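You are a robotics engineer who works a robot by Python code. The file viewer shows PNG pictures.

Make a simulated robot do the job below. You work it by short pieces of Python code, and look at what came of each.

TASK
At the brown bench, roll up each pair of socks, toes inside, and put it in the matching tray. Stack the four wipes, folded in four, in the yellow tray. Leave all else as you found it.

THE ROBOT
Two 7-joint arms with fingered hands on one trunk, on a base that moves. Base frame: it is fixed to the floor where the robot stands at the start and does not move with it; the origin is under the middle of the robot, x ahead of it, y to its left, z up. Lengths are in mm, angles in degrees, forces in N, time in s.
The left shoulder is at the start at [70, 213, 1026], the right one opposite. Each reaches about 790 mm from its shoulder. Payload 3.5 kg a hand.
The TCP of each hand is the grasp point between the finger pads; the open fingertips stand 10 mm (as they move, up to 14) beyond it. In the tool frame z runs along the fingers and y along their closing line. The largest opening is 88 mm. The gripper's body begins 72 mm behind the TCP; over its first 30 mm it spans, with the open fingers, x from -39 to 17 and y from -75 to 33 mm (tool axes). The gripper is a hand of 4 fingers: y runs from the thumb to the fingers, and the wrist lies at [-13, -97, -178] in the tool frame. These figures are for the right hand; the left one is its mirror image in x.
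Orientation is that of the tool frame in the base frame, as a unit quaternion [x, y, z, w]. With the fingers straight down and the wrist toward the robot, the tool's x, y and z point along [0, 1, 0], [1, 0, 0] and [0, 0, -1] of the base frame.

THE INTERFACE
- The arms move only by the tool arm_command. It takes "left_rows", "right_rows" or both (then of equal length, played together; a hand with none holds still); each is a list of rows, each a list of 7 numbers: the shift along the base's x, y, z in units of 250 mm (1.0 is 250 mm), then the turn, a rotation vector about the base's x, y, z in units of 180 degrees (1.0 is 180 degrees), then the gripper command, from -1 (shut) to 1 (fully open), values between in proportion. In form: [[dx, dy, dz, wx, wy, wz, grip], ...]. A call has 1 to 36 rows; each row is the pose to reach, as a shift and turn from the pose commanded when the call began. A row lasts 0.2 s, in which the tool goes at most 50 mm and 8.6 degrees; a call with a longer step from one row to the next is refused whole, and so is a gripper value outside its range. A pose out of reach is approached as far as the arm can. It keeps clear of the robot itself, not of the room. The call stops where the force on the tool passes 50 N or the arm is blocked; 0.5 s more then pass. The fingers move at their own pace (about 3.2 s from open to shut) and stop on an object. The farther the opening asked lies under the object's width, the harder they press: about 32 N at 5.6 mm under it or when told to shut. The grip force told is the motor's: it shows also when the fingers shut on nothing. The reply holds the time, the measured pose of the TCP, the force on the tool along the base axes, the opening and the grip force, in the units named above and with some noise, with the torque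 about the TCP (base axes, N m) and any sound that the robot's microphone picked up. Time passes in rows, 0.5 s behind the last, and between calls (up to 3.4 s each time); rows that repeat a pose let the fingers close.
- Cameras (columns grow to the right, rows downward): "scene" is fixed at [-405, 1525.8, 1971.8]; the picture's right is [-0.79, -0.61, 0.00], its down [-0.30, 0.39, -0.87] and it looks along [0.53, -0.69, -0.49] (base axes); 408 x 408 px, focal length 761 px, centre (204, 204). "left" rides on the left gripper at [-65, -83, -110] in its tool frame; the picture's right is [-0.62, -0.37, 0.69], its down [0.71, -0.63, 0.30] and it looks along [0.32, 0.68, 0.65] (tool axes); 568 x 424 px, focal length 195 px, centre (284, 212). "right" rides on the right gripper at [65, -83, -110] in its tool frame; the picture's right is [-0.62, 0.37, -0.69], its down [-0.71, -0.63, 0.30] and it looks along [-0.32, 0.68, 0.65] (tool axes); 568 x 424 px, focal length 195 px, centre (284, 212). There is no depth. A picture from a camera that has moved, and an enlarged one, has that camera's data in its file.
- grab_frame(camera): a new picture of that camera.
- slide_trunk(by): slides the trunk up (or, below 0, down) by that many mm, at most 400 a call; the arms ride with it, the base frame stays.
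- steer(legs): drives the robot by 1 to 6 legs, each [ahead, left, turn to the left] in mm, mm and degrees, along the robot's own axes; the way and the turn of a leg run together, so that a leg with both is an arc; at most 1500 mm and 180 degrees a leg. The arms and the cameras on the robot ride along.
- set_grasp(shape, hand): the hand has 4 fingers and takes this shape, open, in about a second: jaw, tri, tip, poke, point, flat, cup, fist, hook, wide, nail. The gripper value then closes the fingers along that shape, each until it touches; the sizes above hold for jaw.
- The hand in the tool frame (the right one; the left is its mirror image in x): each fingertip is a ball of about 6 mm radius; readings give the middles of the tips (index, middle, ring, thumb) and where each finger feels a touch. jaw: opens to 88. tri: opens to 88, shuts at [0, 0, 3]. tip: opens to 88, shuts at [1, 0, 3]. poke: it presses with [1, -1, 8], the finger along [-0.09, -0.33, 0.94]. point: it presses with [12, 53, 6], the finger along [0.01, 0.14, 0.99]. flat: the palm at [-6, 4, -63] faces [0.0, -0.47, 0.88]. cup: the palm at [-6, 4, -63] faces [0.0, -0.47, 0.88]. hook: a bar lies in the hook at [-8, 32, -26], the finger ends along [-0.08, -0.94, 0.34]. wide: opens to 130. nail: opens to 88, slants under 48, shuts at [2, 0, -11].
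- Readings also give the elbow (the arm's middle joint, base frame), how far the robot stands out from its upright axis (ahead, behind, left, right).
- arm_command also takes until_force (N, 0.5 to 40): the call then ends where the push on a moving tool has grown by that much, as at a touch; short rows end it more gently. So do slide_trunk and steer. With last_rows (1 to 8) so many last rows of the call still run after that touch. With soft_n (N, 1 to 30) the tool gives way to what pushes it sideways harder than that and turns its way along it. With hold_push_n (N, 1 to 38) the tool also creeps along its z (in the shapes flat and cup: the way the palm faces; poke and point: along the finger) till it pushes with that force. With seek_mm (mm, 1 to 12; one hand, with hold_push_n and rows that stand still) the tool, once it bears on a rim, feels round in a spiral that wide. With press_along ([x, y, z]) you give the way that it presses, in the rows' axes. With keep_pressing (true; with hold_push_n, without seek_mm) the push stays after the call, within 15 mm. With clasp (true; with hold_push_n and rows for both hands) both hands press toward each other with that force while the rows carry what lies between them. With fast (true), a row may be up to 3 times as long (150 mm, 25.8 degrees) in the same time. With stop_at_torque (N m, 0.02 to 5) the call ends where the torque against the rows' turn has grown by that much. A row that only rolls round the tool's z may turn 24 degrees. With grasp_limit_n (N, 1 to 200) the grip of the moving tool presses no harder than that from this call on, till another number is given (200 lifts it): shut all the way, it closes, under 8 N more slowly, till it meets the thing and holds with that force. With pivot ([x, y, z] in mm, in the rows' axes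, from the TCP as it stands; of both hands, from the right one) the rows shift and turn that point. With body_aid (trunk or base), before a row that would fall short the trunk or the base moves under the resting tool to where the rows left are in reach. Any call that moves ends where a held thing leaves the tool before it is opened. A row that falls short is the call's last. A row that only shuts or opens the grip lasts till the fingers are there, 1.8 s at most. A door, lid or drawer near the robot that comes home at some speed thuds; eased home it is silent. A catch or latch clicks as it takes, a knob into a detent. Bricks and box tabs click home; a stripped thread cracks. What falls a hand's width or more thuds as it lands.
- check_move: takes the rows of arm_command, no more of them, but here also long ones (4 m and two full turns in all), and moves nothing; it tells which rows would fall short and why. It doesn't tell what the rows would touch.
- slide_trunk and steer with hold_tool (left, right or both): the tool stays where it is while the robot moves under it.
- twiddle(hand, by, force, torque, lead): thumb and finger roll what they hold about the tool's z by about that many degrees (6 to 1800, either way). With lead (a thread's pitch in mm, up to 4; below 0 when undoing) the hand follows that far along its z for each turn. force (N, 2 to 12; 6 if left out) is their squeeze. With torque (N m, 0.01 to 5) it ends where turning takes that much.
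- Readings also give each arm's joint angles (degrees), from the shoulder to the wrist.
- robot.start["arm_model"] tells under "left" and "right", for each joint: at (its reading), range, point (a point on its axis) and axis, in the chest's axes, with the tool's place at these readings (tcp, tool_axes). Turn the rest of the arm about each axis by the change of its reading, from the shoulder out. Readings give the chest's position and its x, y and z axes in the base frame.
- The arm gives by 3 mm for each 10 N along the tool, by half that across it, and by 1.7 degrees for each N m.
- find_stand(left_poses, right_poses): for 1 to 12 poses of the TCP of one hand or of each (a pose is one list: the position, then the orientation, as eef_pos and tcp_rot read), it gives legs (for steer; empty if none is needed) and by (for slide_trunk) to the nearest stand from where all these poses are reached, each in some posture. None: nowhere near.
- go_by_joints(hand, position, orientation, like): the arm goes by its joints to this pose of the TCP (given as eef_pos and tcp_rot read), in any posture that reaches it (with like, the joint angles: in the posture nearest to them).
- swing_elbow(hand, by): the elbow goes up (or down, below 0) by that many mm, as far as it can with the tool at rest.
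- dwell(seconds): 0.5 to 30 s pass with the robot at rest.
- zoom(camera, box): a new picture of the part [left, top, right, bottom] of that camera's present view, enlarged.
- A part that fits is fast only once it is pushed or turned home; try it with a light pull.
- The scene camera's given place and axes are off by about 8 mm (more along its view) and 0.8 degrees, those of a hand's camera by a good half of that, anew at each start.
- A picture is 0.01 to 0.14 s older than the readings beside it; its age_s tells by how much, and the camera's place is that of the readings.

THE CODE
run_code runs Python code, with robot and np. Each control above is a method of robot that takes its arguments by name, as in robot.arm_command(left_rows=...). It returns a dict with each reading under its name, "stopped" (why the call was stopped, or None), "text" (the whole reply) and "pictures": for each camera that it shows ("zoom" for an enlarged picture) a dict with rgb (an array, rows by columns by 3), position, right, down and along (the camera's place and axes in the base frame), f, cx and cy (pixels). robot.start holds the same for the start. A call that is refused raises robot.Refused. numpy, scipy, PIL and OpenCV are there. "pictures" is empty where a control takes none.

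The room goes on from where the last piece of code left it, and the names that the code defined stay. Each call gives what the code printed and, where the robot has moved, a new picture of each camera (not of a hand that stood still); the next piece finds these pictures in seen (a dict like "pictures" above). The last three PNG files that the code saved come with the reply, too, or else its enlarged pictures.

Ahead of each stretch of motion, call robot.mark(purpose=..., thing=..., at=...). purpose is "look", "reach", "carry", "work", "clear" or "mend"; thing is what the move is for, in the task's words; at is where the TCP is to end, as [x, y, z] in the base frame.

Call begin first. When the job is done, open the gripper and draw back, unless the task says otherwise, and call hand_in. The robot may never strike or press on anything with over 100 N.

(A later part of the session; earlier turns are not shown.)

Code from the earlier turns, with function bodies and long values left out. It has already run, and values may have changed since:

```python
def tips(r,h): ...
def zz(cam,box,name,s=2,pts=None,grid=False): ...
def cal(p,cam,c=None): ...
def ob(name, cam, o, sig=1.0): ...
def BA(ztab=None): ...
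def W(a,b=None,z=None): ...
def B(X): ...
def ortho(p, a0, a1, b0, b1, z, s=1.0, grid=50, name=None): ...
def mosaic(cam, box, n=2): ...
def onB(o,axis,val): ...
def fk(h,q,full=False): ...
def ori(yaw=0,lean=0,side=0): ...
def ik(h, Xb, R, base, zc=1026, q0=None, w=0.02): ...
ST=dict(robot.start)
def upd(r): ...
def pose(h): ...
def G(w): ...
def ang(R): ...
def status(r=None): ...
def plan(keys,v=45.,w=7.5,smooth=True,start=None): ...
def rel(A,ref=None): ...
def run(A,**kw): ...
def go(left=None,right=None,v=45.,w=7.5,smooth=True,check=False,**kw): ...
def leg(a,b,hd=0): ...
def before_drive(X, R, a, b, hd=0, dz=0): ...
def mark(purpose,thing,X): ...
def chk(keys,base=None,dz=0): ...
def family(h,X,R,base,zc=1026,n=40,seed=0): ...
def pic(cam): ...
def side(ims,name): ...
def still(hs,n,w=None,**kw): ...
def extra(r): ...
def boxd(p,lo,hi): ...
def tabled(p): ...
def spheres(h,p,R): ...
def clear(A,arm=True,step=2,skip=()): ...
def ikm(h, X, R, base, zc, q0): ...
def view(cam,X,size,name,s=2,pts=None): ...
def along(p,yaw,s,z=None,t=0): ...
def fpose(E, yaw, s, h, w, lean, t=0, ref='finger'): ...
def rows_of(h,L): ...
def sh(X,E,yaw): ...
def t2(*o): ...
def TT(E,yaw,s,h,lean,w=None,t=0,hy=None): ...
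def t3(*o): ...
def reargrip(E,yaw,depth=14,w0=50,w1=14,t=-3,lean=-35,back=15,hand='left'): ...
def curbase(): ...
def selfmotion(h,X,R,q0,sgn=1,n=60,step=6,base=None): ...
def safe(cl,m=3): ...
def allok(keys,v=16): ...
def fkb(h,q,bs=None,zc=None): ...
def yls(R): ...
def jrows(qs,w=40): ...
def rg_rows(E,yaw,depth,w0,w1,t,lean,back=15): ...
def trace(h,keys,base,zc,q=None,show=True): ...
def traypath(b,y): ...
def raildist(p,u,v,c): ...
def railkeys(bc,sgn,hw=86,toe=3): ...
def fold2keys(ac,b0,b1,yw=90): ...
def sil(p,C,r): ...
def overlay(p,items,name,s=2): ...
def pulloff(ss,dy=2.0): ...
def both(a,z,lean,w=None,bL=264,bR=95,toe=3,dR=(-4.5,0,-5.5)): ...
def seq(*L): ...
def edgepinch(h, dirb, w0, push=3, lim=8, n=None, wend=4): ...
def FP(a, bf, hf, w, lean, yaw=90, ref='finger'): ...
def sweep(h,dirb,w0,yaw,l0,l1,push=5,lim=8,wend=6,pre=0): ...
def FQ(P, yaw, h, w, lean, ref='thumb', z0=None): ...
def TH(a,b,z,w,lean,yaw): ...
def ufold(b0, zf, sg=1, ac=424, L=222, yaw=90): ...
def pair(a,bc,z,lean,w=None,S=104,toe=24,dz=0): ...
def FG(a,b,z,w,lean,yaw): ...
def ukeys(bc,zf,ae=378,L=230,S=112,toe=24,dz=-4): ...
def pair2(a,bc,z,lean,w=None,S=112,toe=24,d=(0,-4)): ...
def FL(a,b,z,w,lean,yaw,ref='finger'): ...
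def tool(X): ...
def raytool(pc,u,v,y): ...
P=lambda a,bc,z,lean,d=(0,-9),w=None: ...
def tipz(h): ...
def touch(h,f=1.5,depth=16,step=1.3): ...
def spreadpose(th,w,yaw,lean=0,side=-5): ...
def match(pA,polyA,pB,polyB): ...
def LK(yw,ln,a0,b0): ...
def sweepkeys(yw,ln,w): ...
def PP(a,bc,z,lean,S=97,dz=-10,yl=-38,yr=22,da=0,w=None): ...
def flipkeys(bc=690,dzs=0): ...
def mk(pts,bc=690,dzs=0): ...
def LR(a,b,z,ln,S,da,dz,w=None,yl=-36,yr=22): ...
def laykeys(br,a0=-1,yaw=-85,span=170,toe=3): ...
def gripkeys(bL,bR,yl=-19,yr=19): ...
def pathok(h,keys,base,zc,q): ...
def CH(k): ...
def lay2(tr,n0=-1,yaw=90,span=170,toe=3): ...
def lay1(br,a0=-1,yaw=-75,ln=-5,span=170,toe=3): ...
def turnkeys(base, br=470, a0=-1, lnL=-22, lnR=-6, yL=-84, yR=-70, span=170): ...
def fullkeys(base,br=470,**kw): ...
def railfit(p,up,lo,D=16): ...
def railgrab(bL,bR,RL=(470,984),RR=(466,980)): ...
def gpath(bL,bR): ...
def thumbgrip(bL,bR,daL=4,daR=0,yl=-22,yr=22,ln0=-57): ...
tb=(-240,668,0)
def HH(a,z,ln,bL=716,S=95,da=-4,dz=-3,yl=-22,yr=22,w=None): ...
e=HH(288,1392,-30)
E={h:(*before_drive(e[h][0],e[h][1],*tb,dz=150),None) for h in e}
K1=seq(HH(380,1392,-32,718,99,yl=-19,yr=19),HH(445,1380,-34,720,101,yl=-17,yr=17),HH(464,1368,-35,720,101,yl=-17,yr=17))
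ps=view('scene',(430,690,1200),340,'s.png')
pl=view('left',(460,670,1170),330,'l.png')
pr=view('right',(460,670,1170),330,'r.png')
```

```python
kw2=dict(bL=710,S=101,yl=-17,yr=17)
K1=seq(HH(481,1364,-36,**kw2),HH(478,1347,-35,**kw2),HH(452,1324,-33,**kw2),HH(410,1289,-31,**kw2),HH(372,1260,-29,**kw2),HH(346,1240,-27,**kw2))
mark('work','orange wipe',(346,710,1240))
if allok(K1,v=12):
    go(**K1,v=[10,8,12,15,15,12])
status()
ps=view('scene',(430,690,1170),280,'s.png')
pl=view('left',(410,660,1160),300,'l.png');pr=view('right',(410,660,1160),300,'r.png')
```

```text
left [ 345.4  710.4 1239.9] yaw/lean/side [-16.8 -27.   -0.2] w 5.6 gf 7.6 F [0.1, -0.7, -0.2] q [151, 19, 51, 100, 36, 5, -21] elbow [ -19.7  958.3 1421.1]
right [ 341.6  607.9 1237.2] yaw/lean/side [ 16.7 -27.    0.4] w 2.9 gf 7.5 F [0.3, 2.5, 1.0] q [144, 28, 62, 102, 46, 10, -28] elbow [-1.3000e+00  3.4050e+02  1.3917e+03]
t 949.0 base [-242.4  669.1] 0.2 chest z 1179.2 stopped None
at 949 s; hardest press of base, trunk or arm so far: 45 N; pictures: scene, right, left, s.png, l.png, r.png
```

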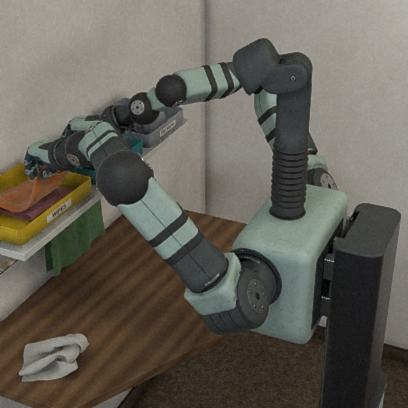

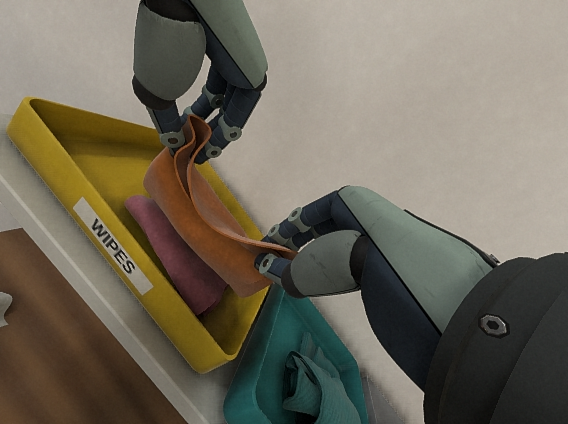

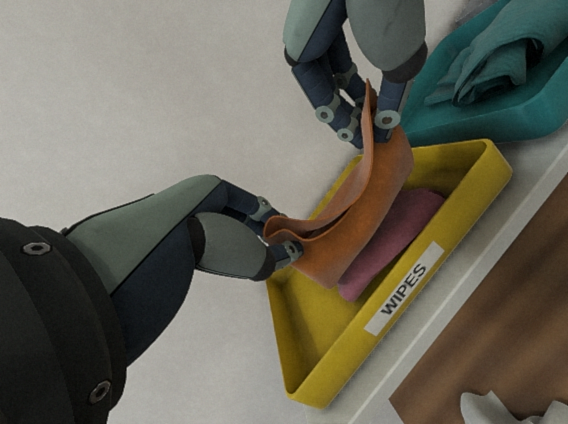

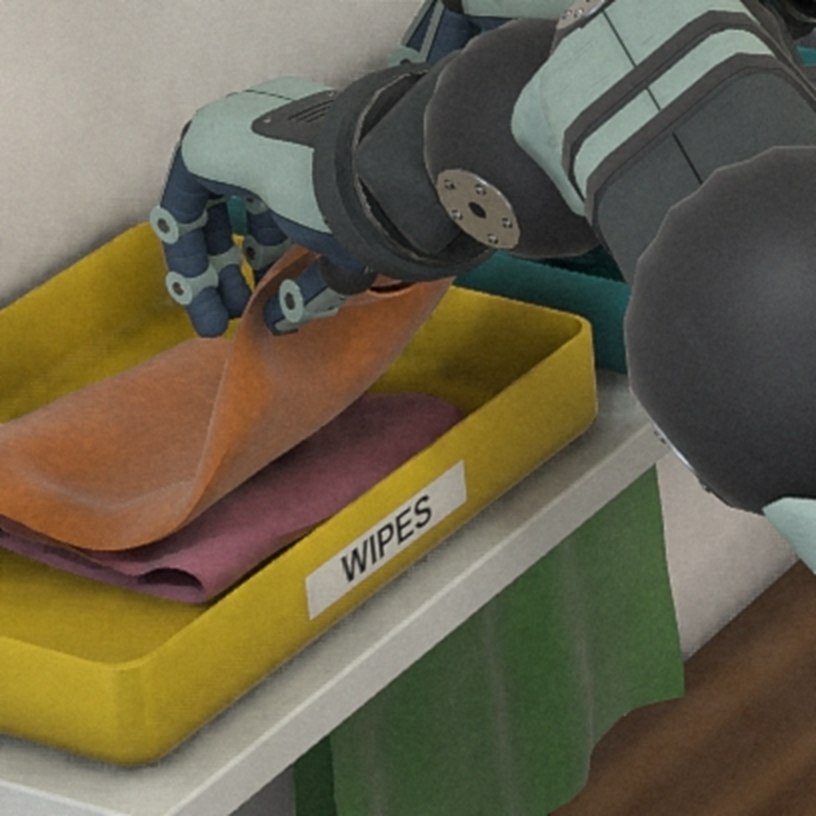

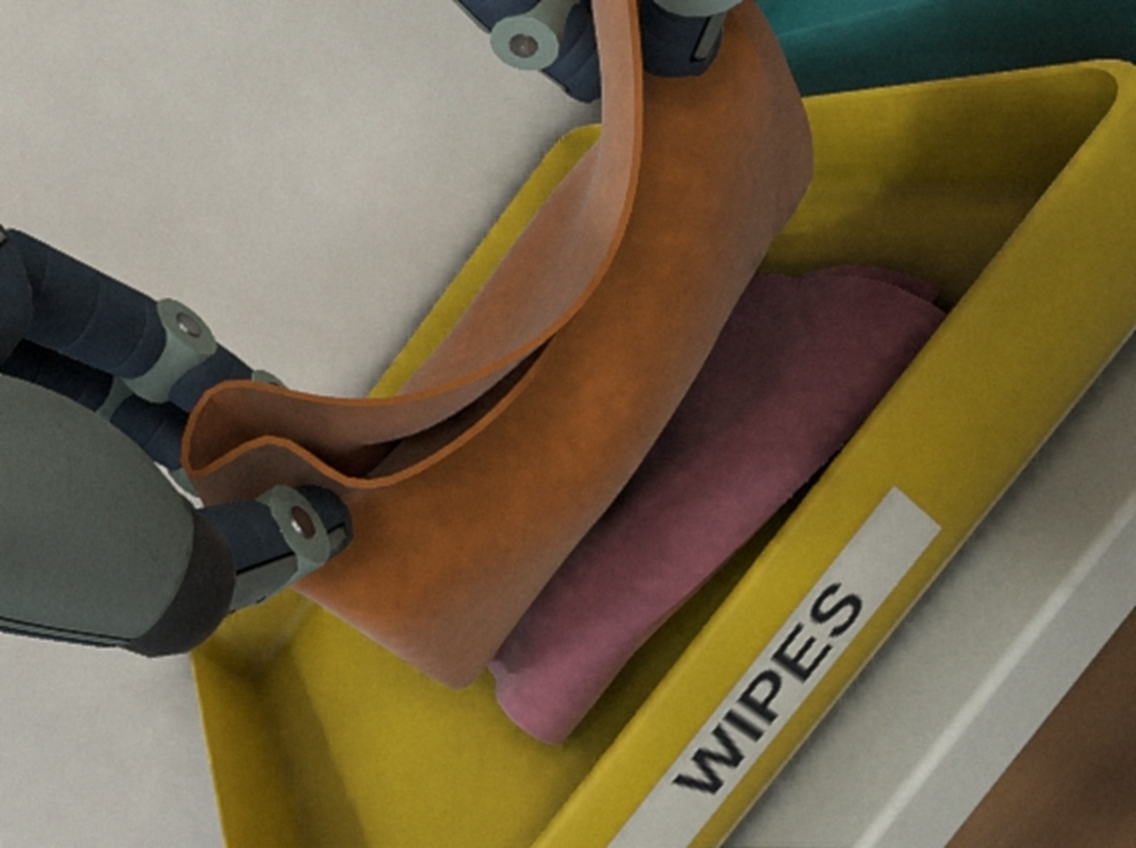

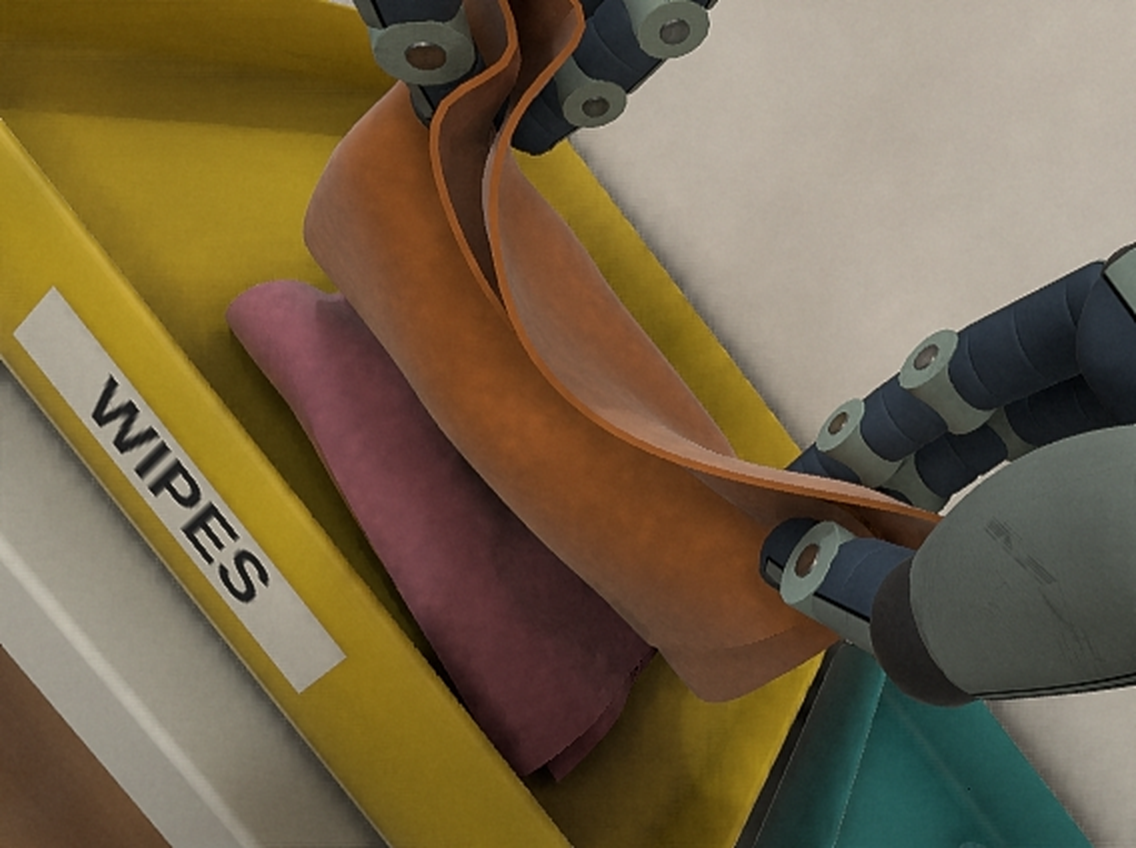

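```python
for uv in [(0,425),(60,400),(130,370),(195,338)]: print(uv,onB((ps,uv[0]/2,uv[1]/2),2,1145))
for uv in [(600,150),(500,265),(405,390)]: print('L',onB((pl,uv[0]/2,uv[1]/2),2,1145))
for uv in [(520,170),(620,290),(735,455)]: print('R',onB((pr,uv[0]/2,uv[1]/2),2,1145))
print(t3((pl,460,688),(pr,305,232)),t3((pl,812,170),(pr,715,700)))
print(t3((pl,555,742),(pr,228,315)))
```

```text
(0, 425) [ 498.   680.3 1145. ]
(60, 400) [ 490.4  656.5 1145. ]
(130, 370) [ 481.8  627.6 1145. ]
(195, 338) [ 475.6  597.5 1145. ]
L [ 529.2  544.6 1145. ]
L [ 540.6  605.6 1145. ]
L [ 542.3  674.1 1145. ]
R [ 504.8  763.  1145. ]
R [ 510.5  702.9 1145. ]
R [ 503.5  621.2 1145. ]
(array([ 375.1,  730.4, 1162.7]), [1.8, 1.8]) (array([ 374.7,  582.6, 1172.7]), [1.5, 1.5])
(array([ 373.6,  728.9, 1131. ]), [1.9, 1.9])
at 949 s; hardest press of base, trunk or arm so far: 45 N; pictures: none, as the robot has not moved
```

```python
kw2=dict(bL=711,S=101,yl=-17,yr=17)
K1=seq(HH(343,1222,-23,**kw2),HH(358,1204,-17,**kw2),HH(387,1187,-11,**kw2),HH(420,1174,-6,**kw2),HH(447,1164,-2,**kw2))
mark('work','orange wipe',(447,711,1164))
if allok(K1,v=11):
    go(**K1,v=11)
status();print(tipz('left').round(0),tipz('right').round(0))
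ps=view('scene',(430,690,1170),280,'s.png')
pl=view('left',(420,660,1150),300,'l.png');pr=view('right',(420,660,1150),300,'r.png')
```

```text
left [ 447.1  711.3 1163.5] yaw/lean/side [-17.   -2.    0.1] w 5.4 gf 8.3 F [0.0, -0.9, -0.4] q [126, -6, 37, 41, 35, -40, -34] elbow [  74.4  838.4 1333. ]
right [ 443.5  609.8 1160.8] yaw/lean/side [17.1 -2.  -0.3] w 2.9 gf 7.8 F [0.4, 1.5, 0.8] q [125, 0, 49, 43, 47, -33, -47] elbow [  80.   480.6 1333. ]
t 952.8 base [-242.4  669.1] 0.2 chest z 1179.2 stopped None
[[ 453.  704. 1161.]
 [ 458.  717. 1161.]
 [ 457.  733. 1163.]
 [ 443.  711. 1163.]] [[ 448.  617. 1158.]
 [ 452.  603. 1158.]
 [ 452.  588. 1160.]
 [ 438.  609. 1158.]]
at 953 s; hardest press of base, trunk or arm so far: 45 N; pictures: scene, right, left, s.png, l.png, r.png
```

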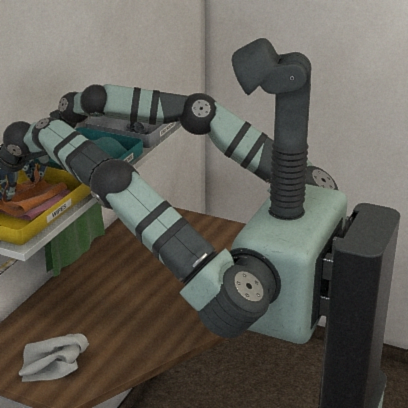

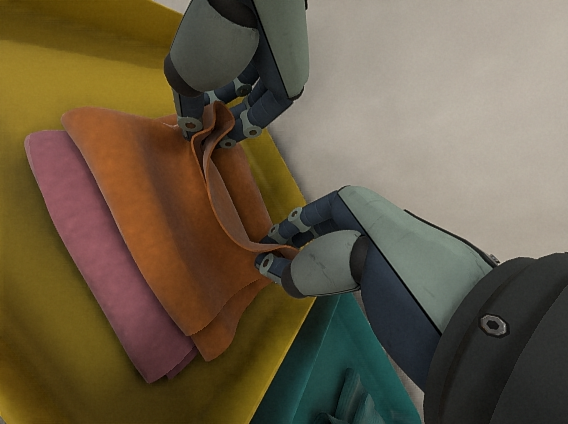

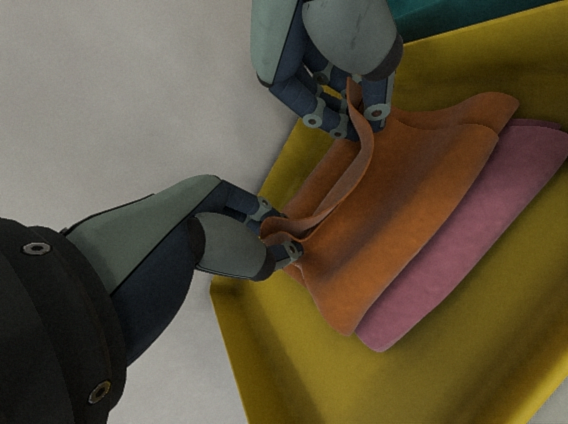

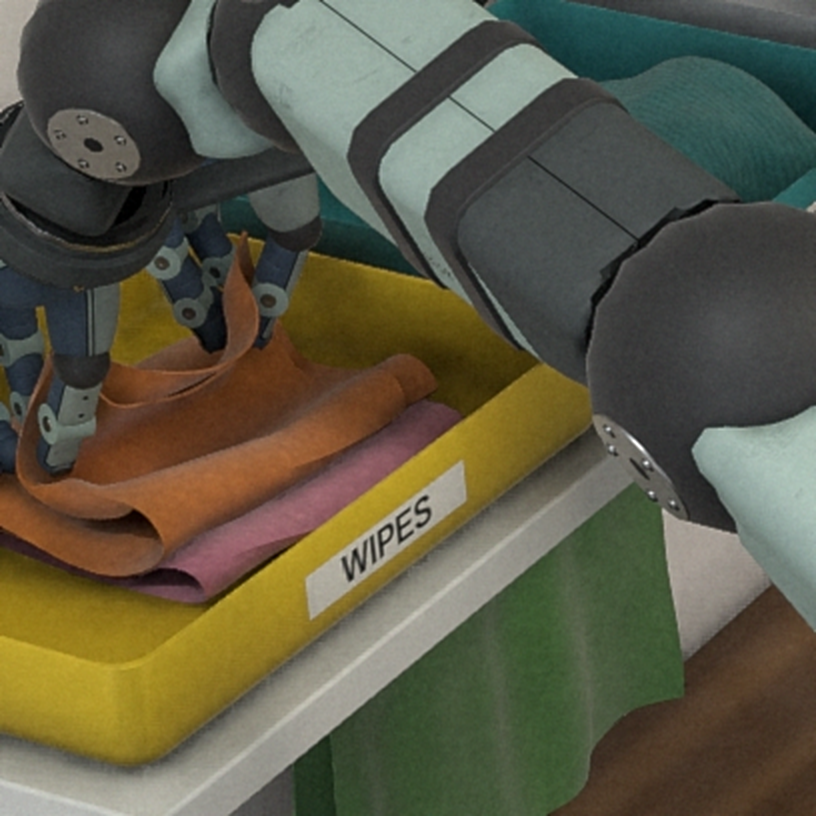

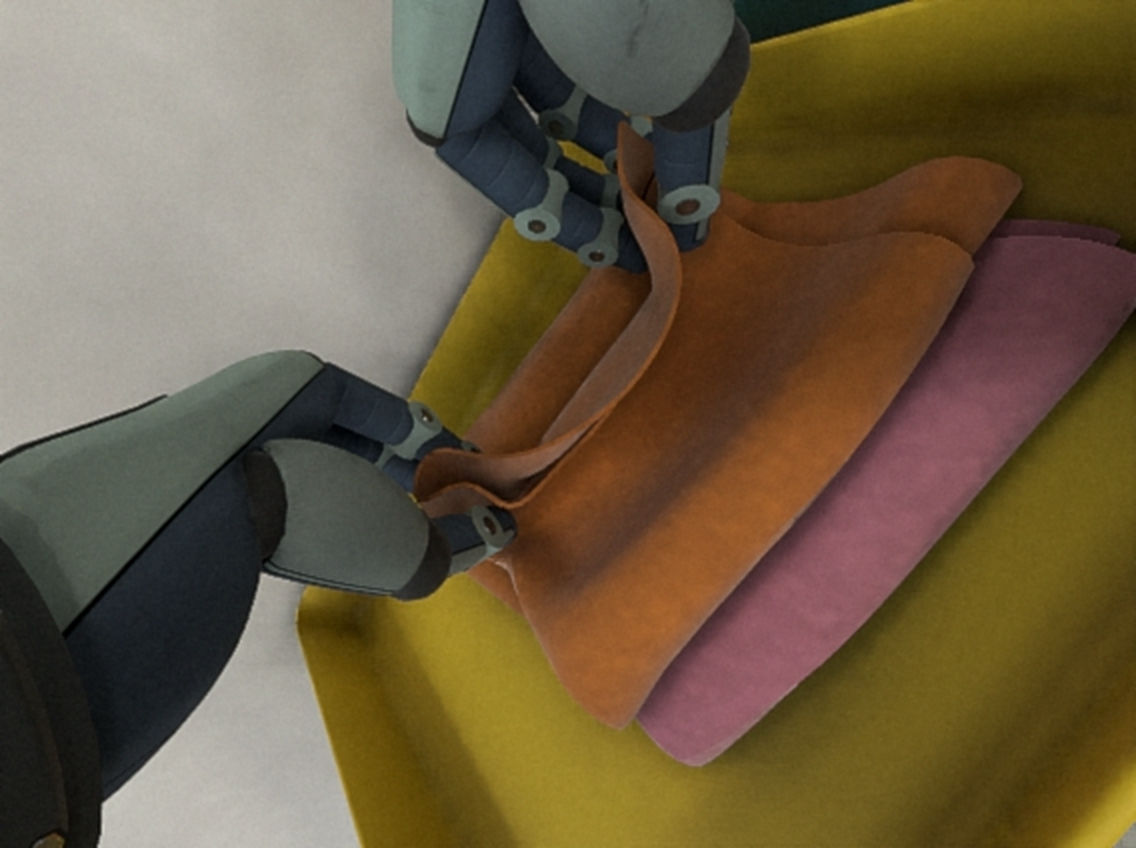

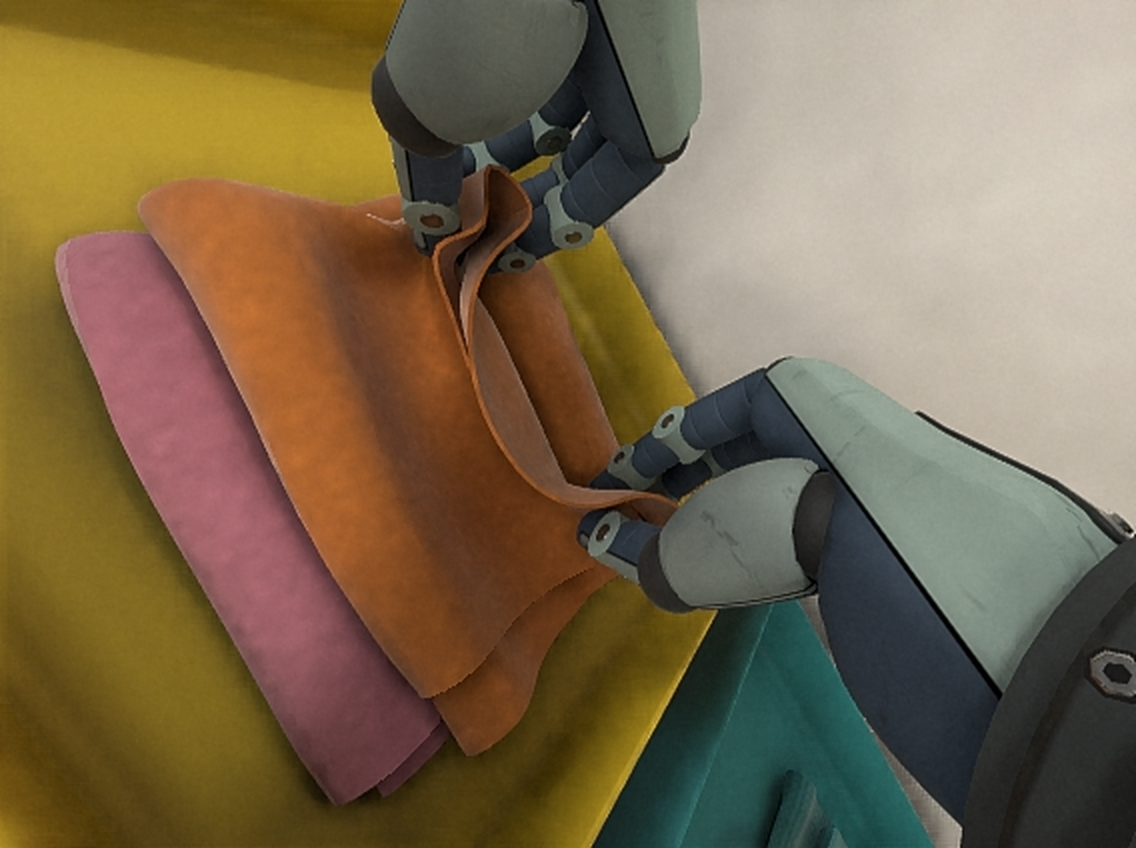

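```python
print('foldL',t3((pl,618,728),(pr,139,205)),'foldR',t3((pl,973,262),(pr,425,697)),t3((pl,1021,185),(pr,470,755)))
print('top ridge corner',t3((pl,418,497),(pr,492,166)),'top free corner',t3((pl,622,122),(ps,243,233)))
for uv in [(590,272),(530,355),(470,430)]: print('L',onB((pl,uv[0]/2,uv[1]/2),2,1146),onB((pl,uv[0]/2,uv[1]/2),2,1155))
for uv in [(548,275),(580,360),(617,440)]: print('R',onB((pr,uv[0]/2,uv[1]/2),2,1146),onB((pr,uv[0]/2,uv[1]/2),2,1155))
match(pl,[(590,272),(530,355),(480,420)],ps,[(195,338),(160,355),(120,372),(100,380)])
```

```text
foldL (array([ 389.1,  735.7, 1141.3]), [0.7, 0.7]) foldR (array([ 375.4,  612.3, 1163.8]), [0.1, 0.1]) (array([ 376.6,  595.1, 1161.3]), [0.0, 0.0])
top ridge corner (array([ 440.1,  708.9, 1196.2]), [1.8, 1.8]) top free corner (array([ 446.3,  600. , 1195.1]), [0.5, 0.5])
L [ 482.8  615.9 1146. ] [ 473.   620.3 1155. ]
L [ 489.2  654.1 1146. ] [ 479.   655.7 1155. ]
L [ 499.   693.4 1146. ] [ 488.   692.2 1155. ]
R [ 493.4  699.1 1146. ] [ 483.   695.4 1155. ]
R [ 484.5  662.2 1146. ] [ 474.7  661.2 1155. ]
R [ 479.7  626.8 1146. ] [ 470.3  628.4 1155. ]
(590, 272) (array([ 493.4,  611.1, 1136.2]), [0.0, 0.0]) 43
(530, 355) (array([ 472.3,  656.6, 1158.6]), [1.7, 1.7]) 79
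(480, 420) (array([ 450. ,  684.1, 1179.3]), [4.2, 4.2]) 79
at 953 s; hardest press of base, trunk or arm so far: 45 N; pictures: none, as the robot has not moved
```

```python
K1={'left':[TH(444,711,1160,15,-6,-17),TH(458,711,1157,21,-14,-18),TH(477,710,1156,21,-22,-19),TH(478,710,1168,21,-22,-19),TH(430,718,1190,50,-10,-22)],
    'right':[TH(439,609,1156,15,-6,17),TH(454,609,1153,21,-14,18),TH(474,609,1152,21,-22,19),TH(476,609,1164,21,-22,19),TH(420,604,1188,50,-10,20)]}
mark('clear','orange wipe',K1['left'][-1][0])
if allok(K1,v=[3,5,7,8,12]):
    go(**K1,v=[3,5,7,8,12])
status()
ps=view('scene',(420,690,1160),260,'s.png')
pl=view('left',(430,660,1150),300,'l.png');pr=view('right',(430,660,1150),300,'r.png')
```

```text
left [ 457.9  706.7 1198. ] yaw/lean/side [-22.1  -9.9  -0.3] w 48.4 gf 0.0 F [0.0, -0.5, -0.1] q [128, -1, 42, 44, 32, -34, -39] elbow [  69.5  861.2 1345.1]
right [ 447.5  614.3 1197.1] yaw/lean/side [ 19.9 -10.    0.1] w 48.4 gf 0.1 F [0.3, 1.5, 0.5] q [129, 6, 53, 52, 42, -25, -46] elbow [  68.2  451.3 1352. ]
t 957.2 base [-242.4  669.1] 0.2 chest z 1179.0 stopped None
at 957 s; hardest press of base, trunk or arm so far: 45 N; pictures: scene, right, left, s.png, l.png, r.png
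```

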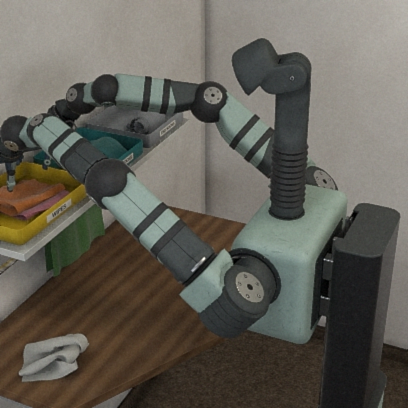

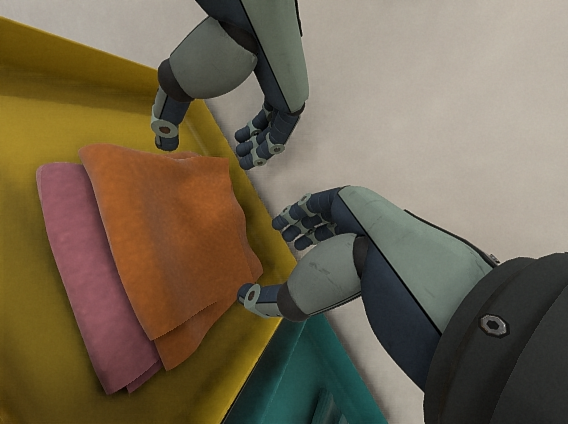

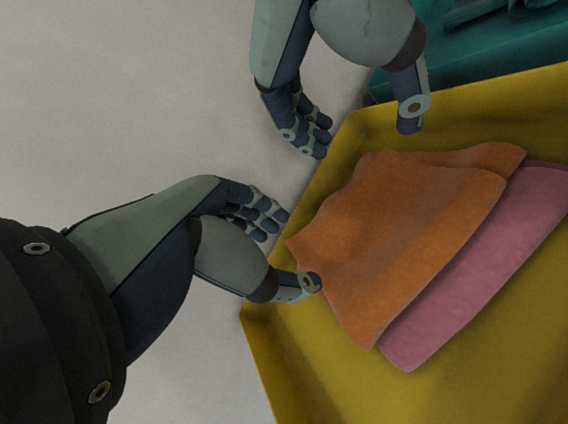

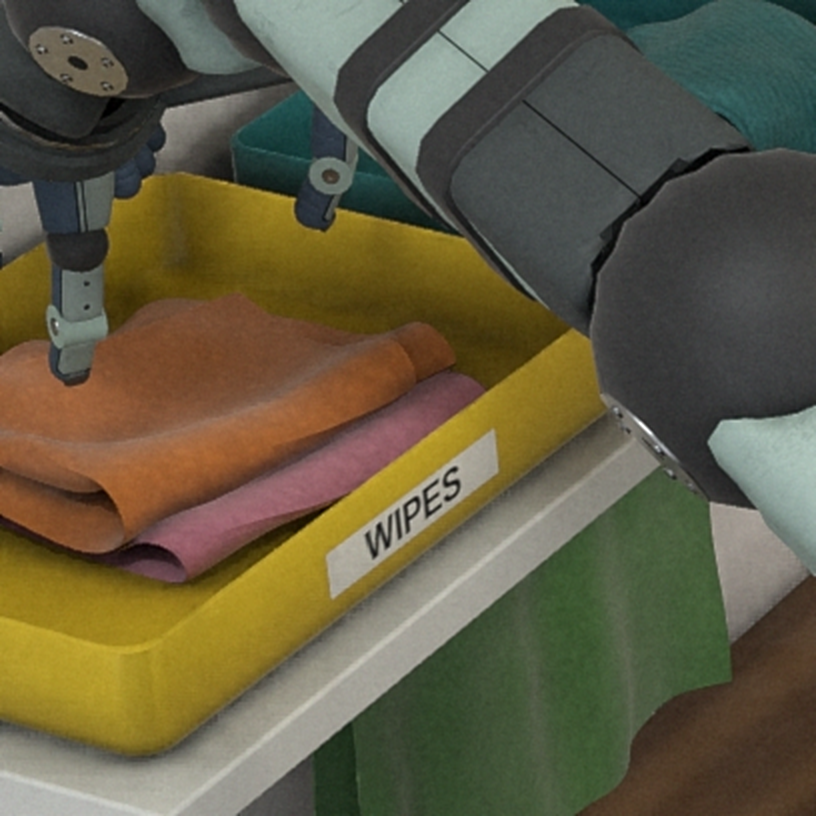

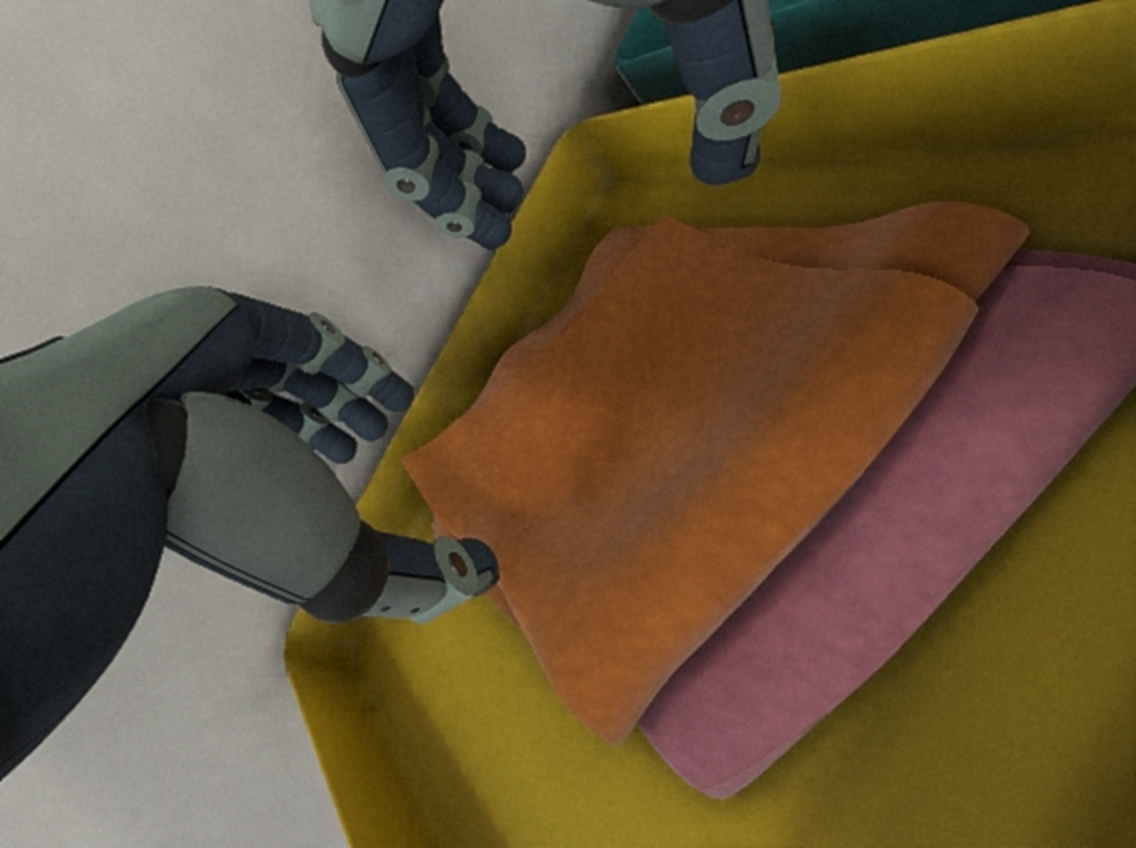

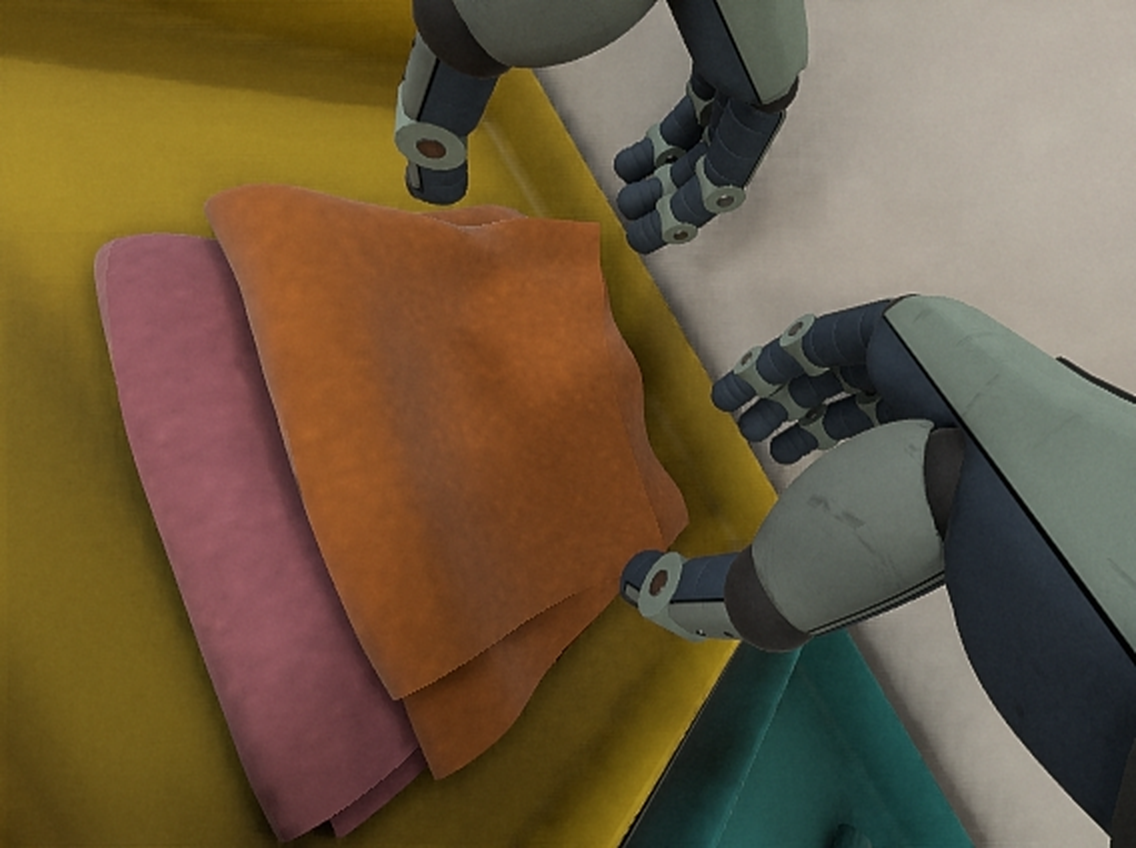

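```python
kl=[TH(399,724,1176,70,-3,-22),TH(398,724,1158,72,0,-22),TH(398,724,1146,72,0,-22)]
kr=[TH(388,607,1176,70,-3,20),TH(387,607,1155,72,0,20),TH(387,607,1143,72,0,20)]
K1={'left':kl,'right':kr}
mark('work','orange wipe',kl[-1][0])
if allok(K1,v=[7,8,5]):
    go(**K1,v=[7,8,5])
status()
K1={'left':[((435,712,1200),ori(-21,-6),70),((350,735,1222),ori(-12,-25),56),((285,754,1170),ori(-3,-45),44)],
    'right':[((424,620,1197),ori(20,-6),70),((345,598,1219),ori(12,-25),56),((281,584,1165),ori(3,-45),44)]}
mark('clear','orange wipe',(285,754,1170))
if not ST['stopped'] and allok(K1,v=[18,30,30]):
    go(**K1,v=[18,30,30])
    pt_l=pic('left');pt_r=pic('right')
    mark('reach','green wipe',(227,541,1020))
    upd(robot.steer(legs=[leg(-300,456,0)]))
    upd(robot.slide_trunk(by=float(1029-ST['chest position'][2])))
status()
ps=view('scene',(420,680,1140),300,'s.png')
pl=view('left',(465,456,930),420,'l.png');pr=view('right',(465,456,930),420,'r.png')
```

```text
left [ 437.   708.2 1150.5] yaw/lean/side [-22.2  -0.3   0.2] w 71.3 gf 0.0 F [-0.6, -0.7, 2.2] q [126, -4, 39, 44, 34, -40, -38] elbow [  75.4  847.4 1333.7]
right [ 426.4  622.3 1145.9] yaw/lean/side [20.2  0.3 -0. ] w 71.8 gf 0.1 F [0.3, 1.1, 1.1] q [125, 2, 52, 48, 49, -31, -48] elbow [  79.6  473.6 1334.9]
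t 959.8 base [-242.4  669.1] 0.3 chest z 1179.4 stopped None
left [ 229.3  535.5 1020.7] yaw/lean/side [ -2.8 -44.6  -0.2] w 44.1 gf 0.1 F [-0.2, -0.6, -0.6] q [152, 10, 48, 131, 63, 46, 26] elbow [ -73.5  695.7 1279.1]
right [ 225.8  365.9 1015.8] yaw/lean/side [  3.  -45.2  -0.1] w 43.6 gf 0.1 F [0.6, 2.8, 0.7] q [144, 15, 56, 133, 76, 49, 29] elbow [ -41.7  186.5 1255. ]
t 967.6 base [-301.1  451.2] 0.6 chest z 1029.4 stopped None
at 968 s; hardest press of base, trunk or arm so far: 45 N; pictures: scene, right, left, s.png, l.png, r.png
```

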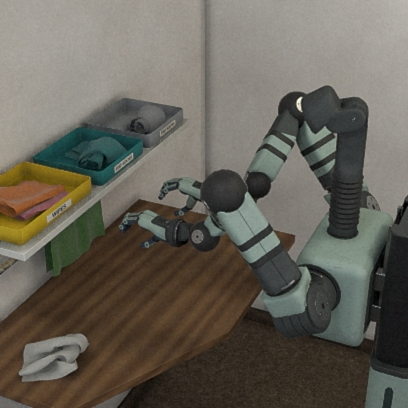

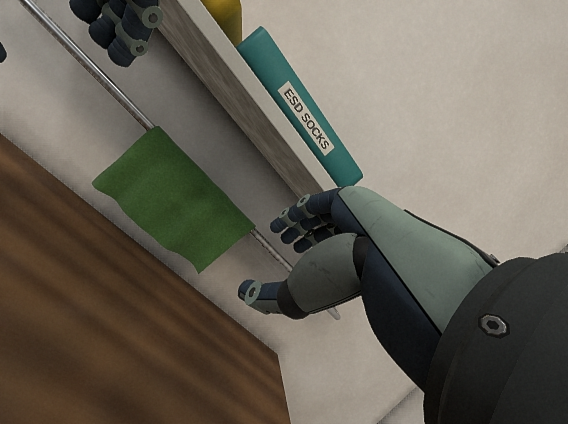

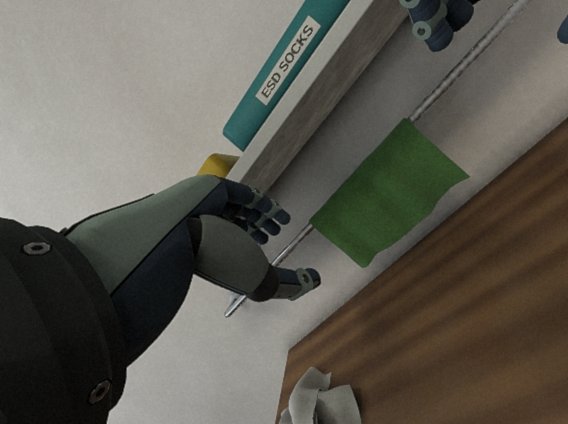

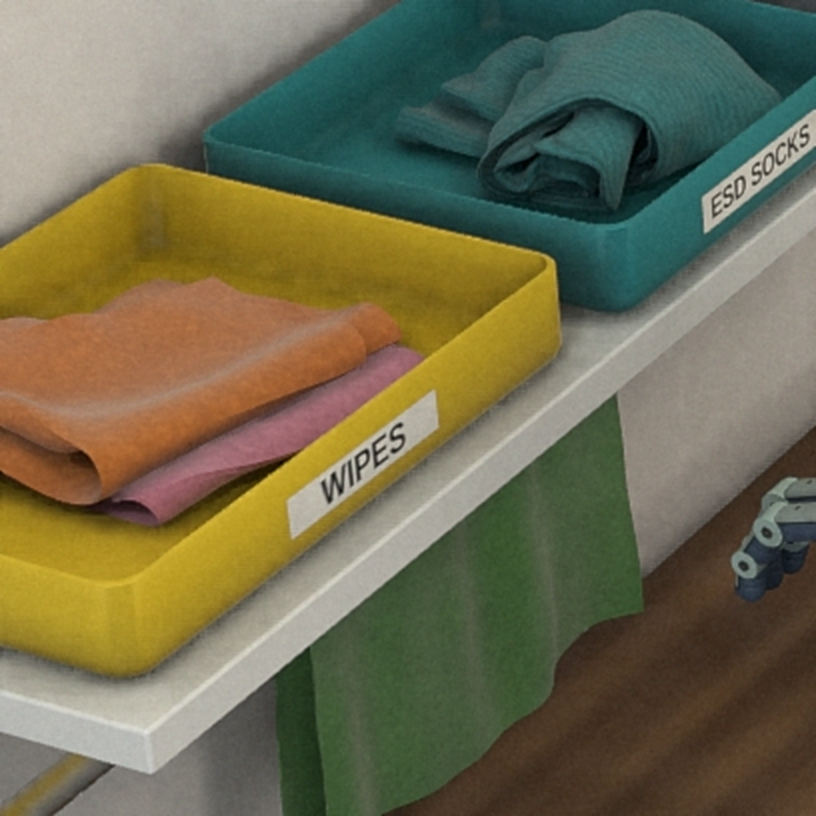

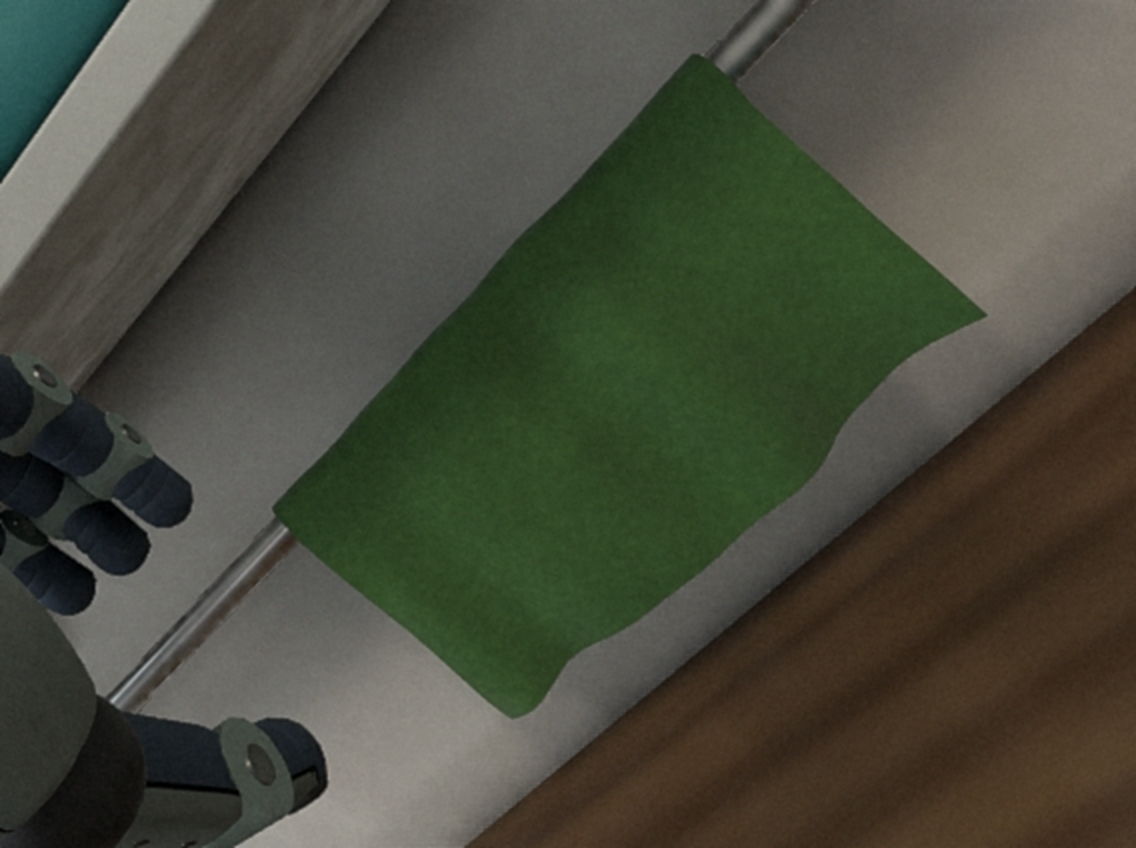

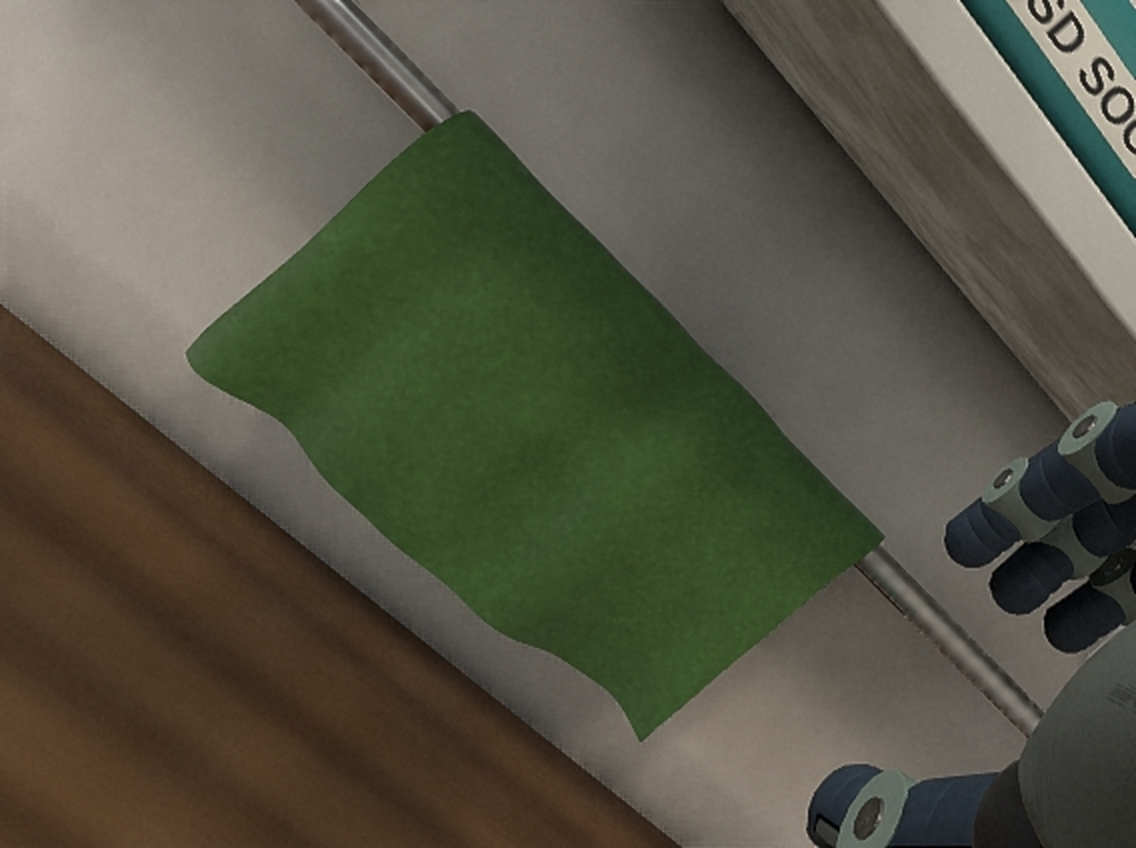

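```python
print(onB((pl,273/2,510/2),0,468),onB((pr,884/2,541/2),0,464),onB((pl,697/2,55/2),0,468),onB((pr,470/2,112/2),0,464))
for nm,p,pts in (('L',pl,[(200,622),(755,35)]),('R',pr,[(380,60),(950,640)])):
    for uv in pts: print(nm,onB((p,uv[0]/2,uv[1]/2),0,467))
bLg,bRg=538,366
K1=seq(both(320,992,-50,44,bLg,bRg),both(425,988,-50,44,bLg,bRg))
mark('reach','green wipe',(425,bLg,988))
if allok(K1,v=[30,22]):
    go(**K1,v=[30,22])
status()
pl=view('left',(467,545,983),170,'l.png');pr=view('right',(465,345,980),170,'r.png')
```

```text
[468.  566.2 994.6] [464.  330.2 991.6] [468.  328.2 996.2] [464.  564.6 990.8]
L [467.  629.2 983.5]
L [467.  311.8 985.9]
R [467.  597.1 979.5]
R [467.  270.7 981.1]
left [425.5 537.9 986.7] yaw/lean/side [ -3.  -49.7  -0.3] w 44.1 gf 0.2 F [-0.3, -0.6, -0.5] q [130, 4, 28, 87, 18, 43, -10] elbow [  12.4  671.3 1199.2]
right [421.5 365.7 980.9] yaw/lean/side [  2.8 -50.1   0.3] w 43.6 gf 0.0 F [0.9, 2.7, 0.7] q [129, 7, 30, 89, 18, 46, -14] elbow [  17.3  218.8 1195.2]
t 970.2 base [-301.1  451.2] 0.5 chest z 1028.8 stopped None
at 970 s; hardest press of base, trunk or arm so far: 45 N; pictures: scene, right, left, l.png, r.png
```

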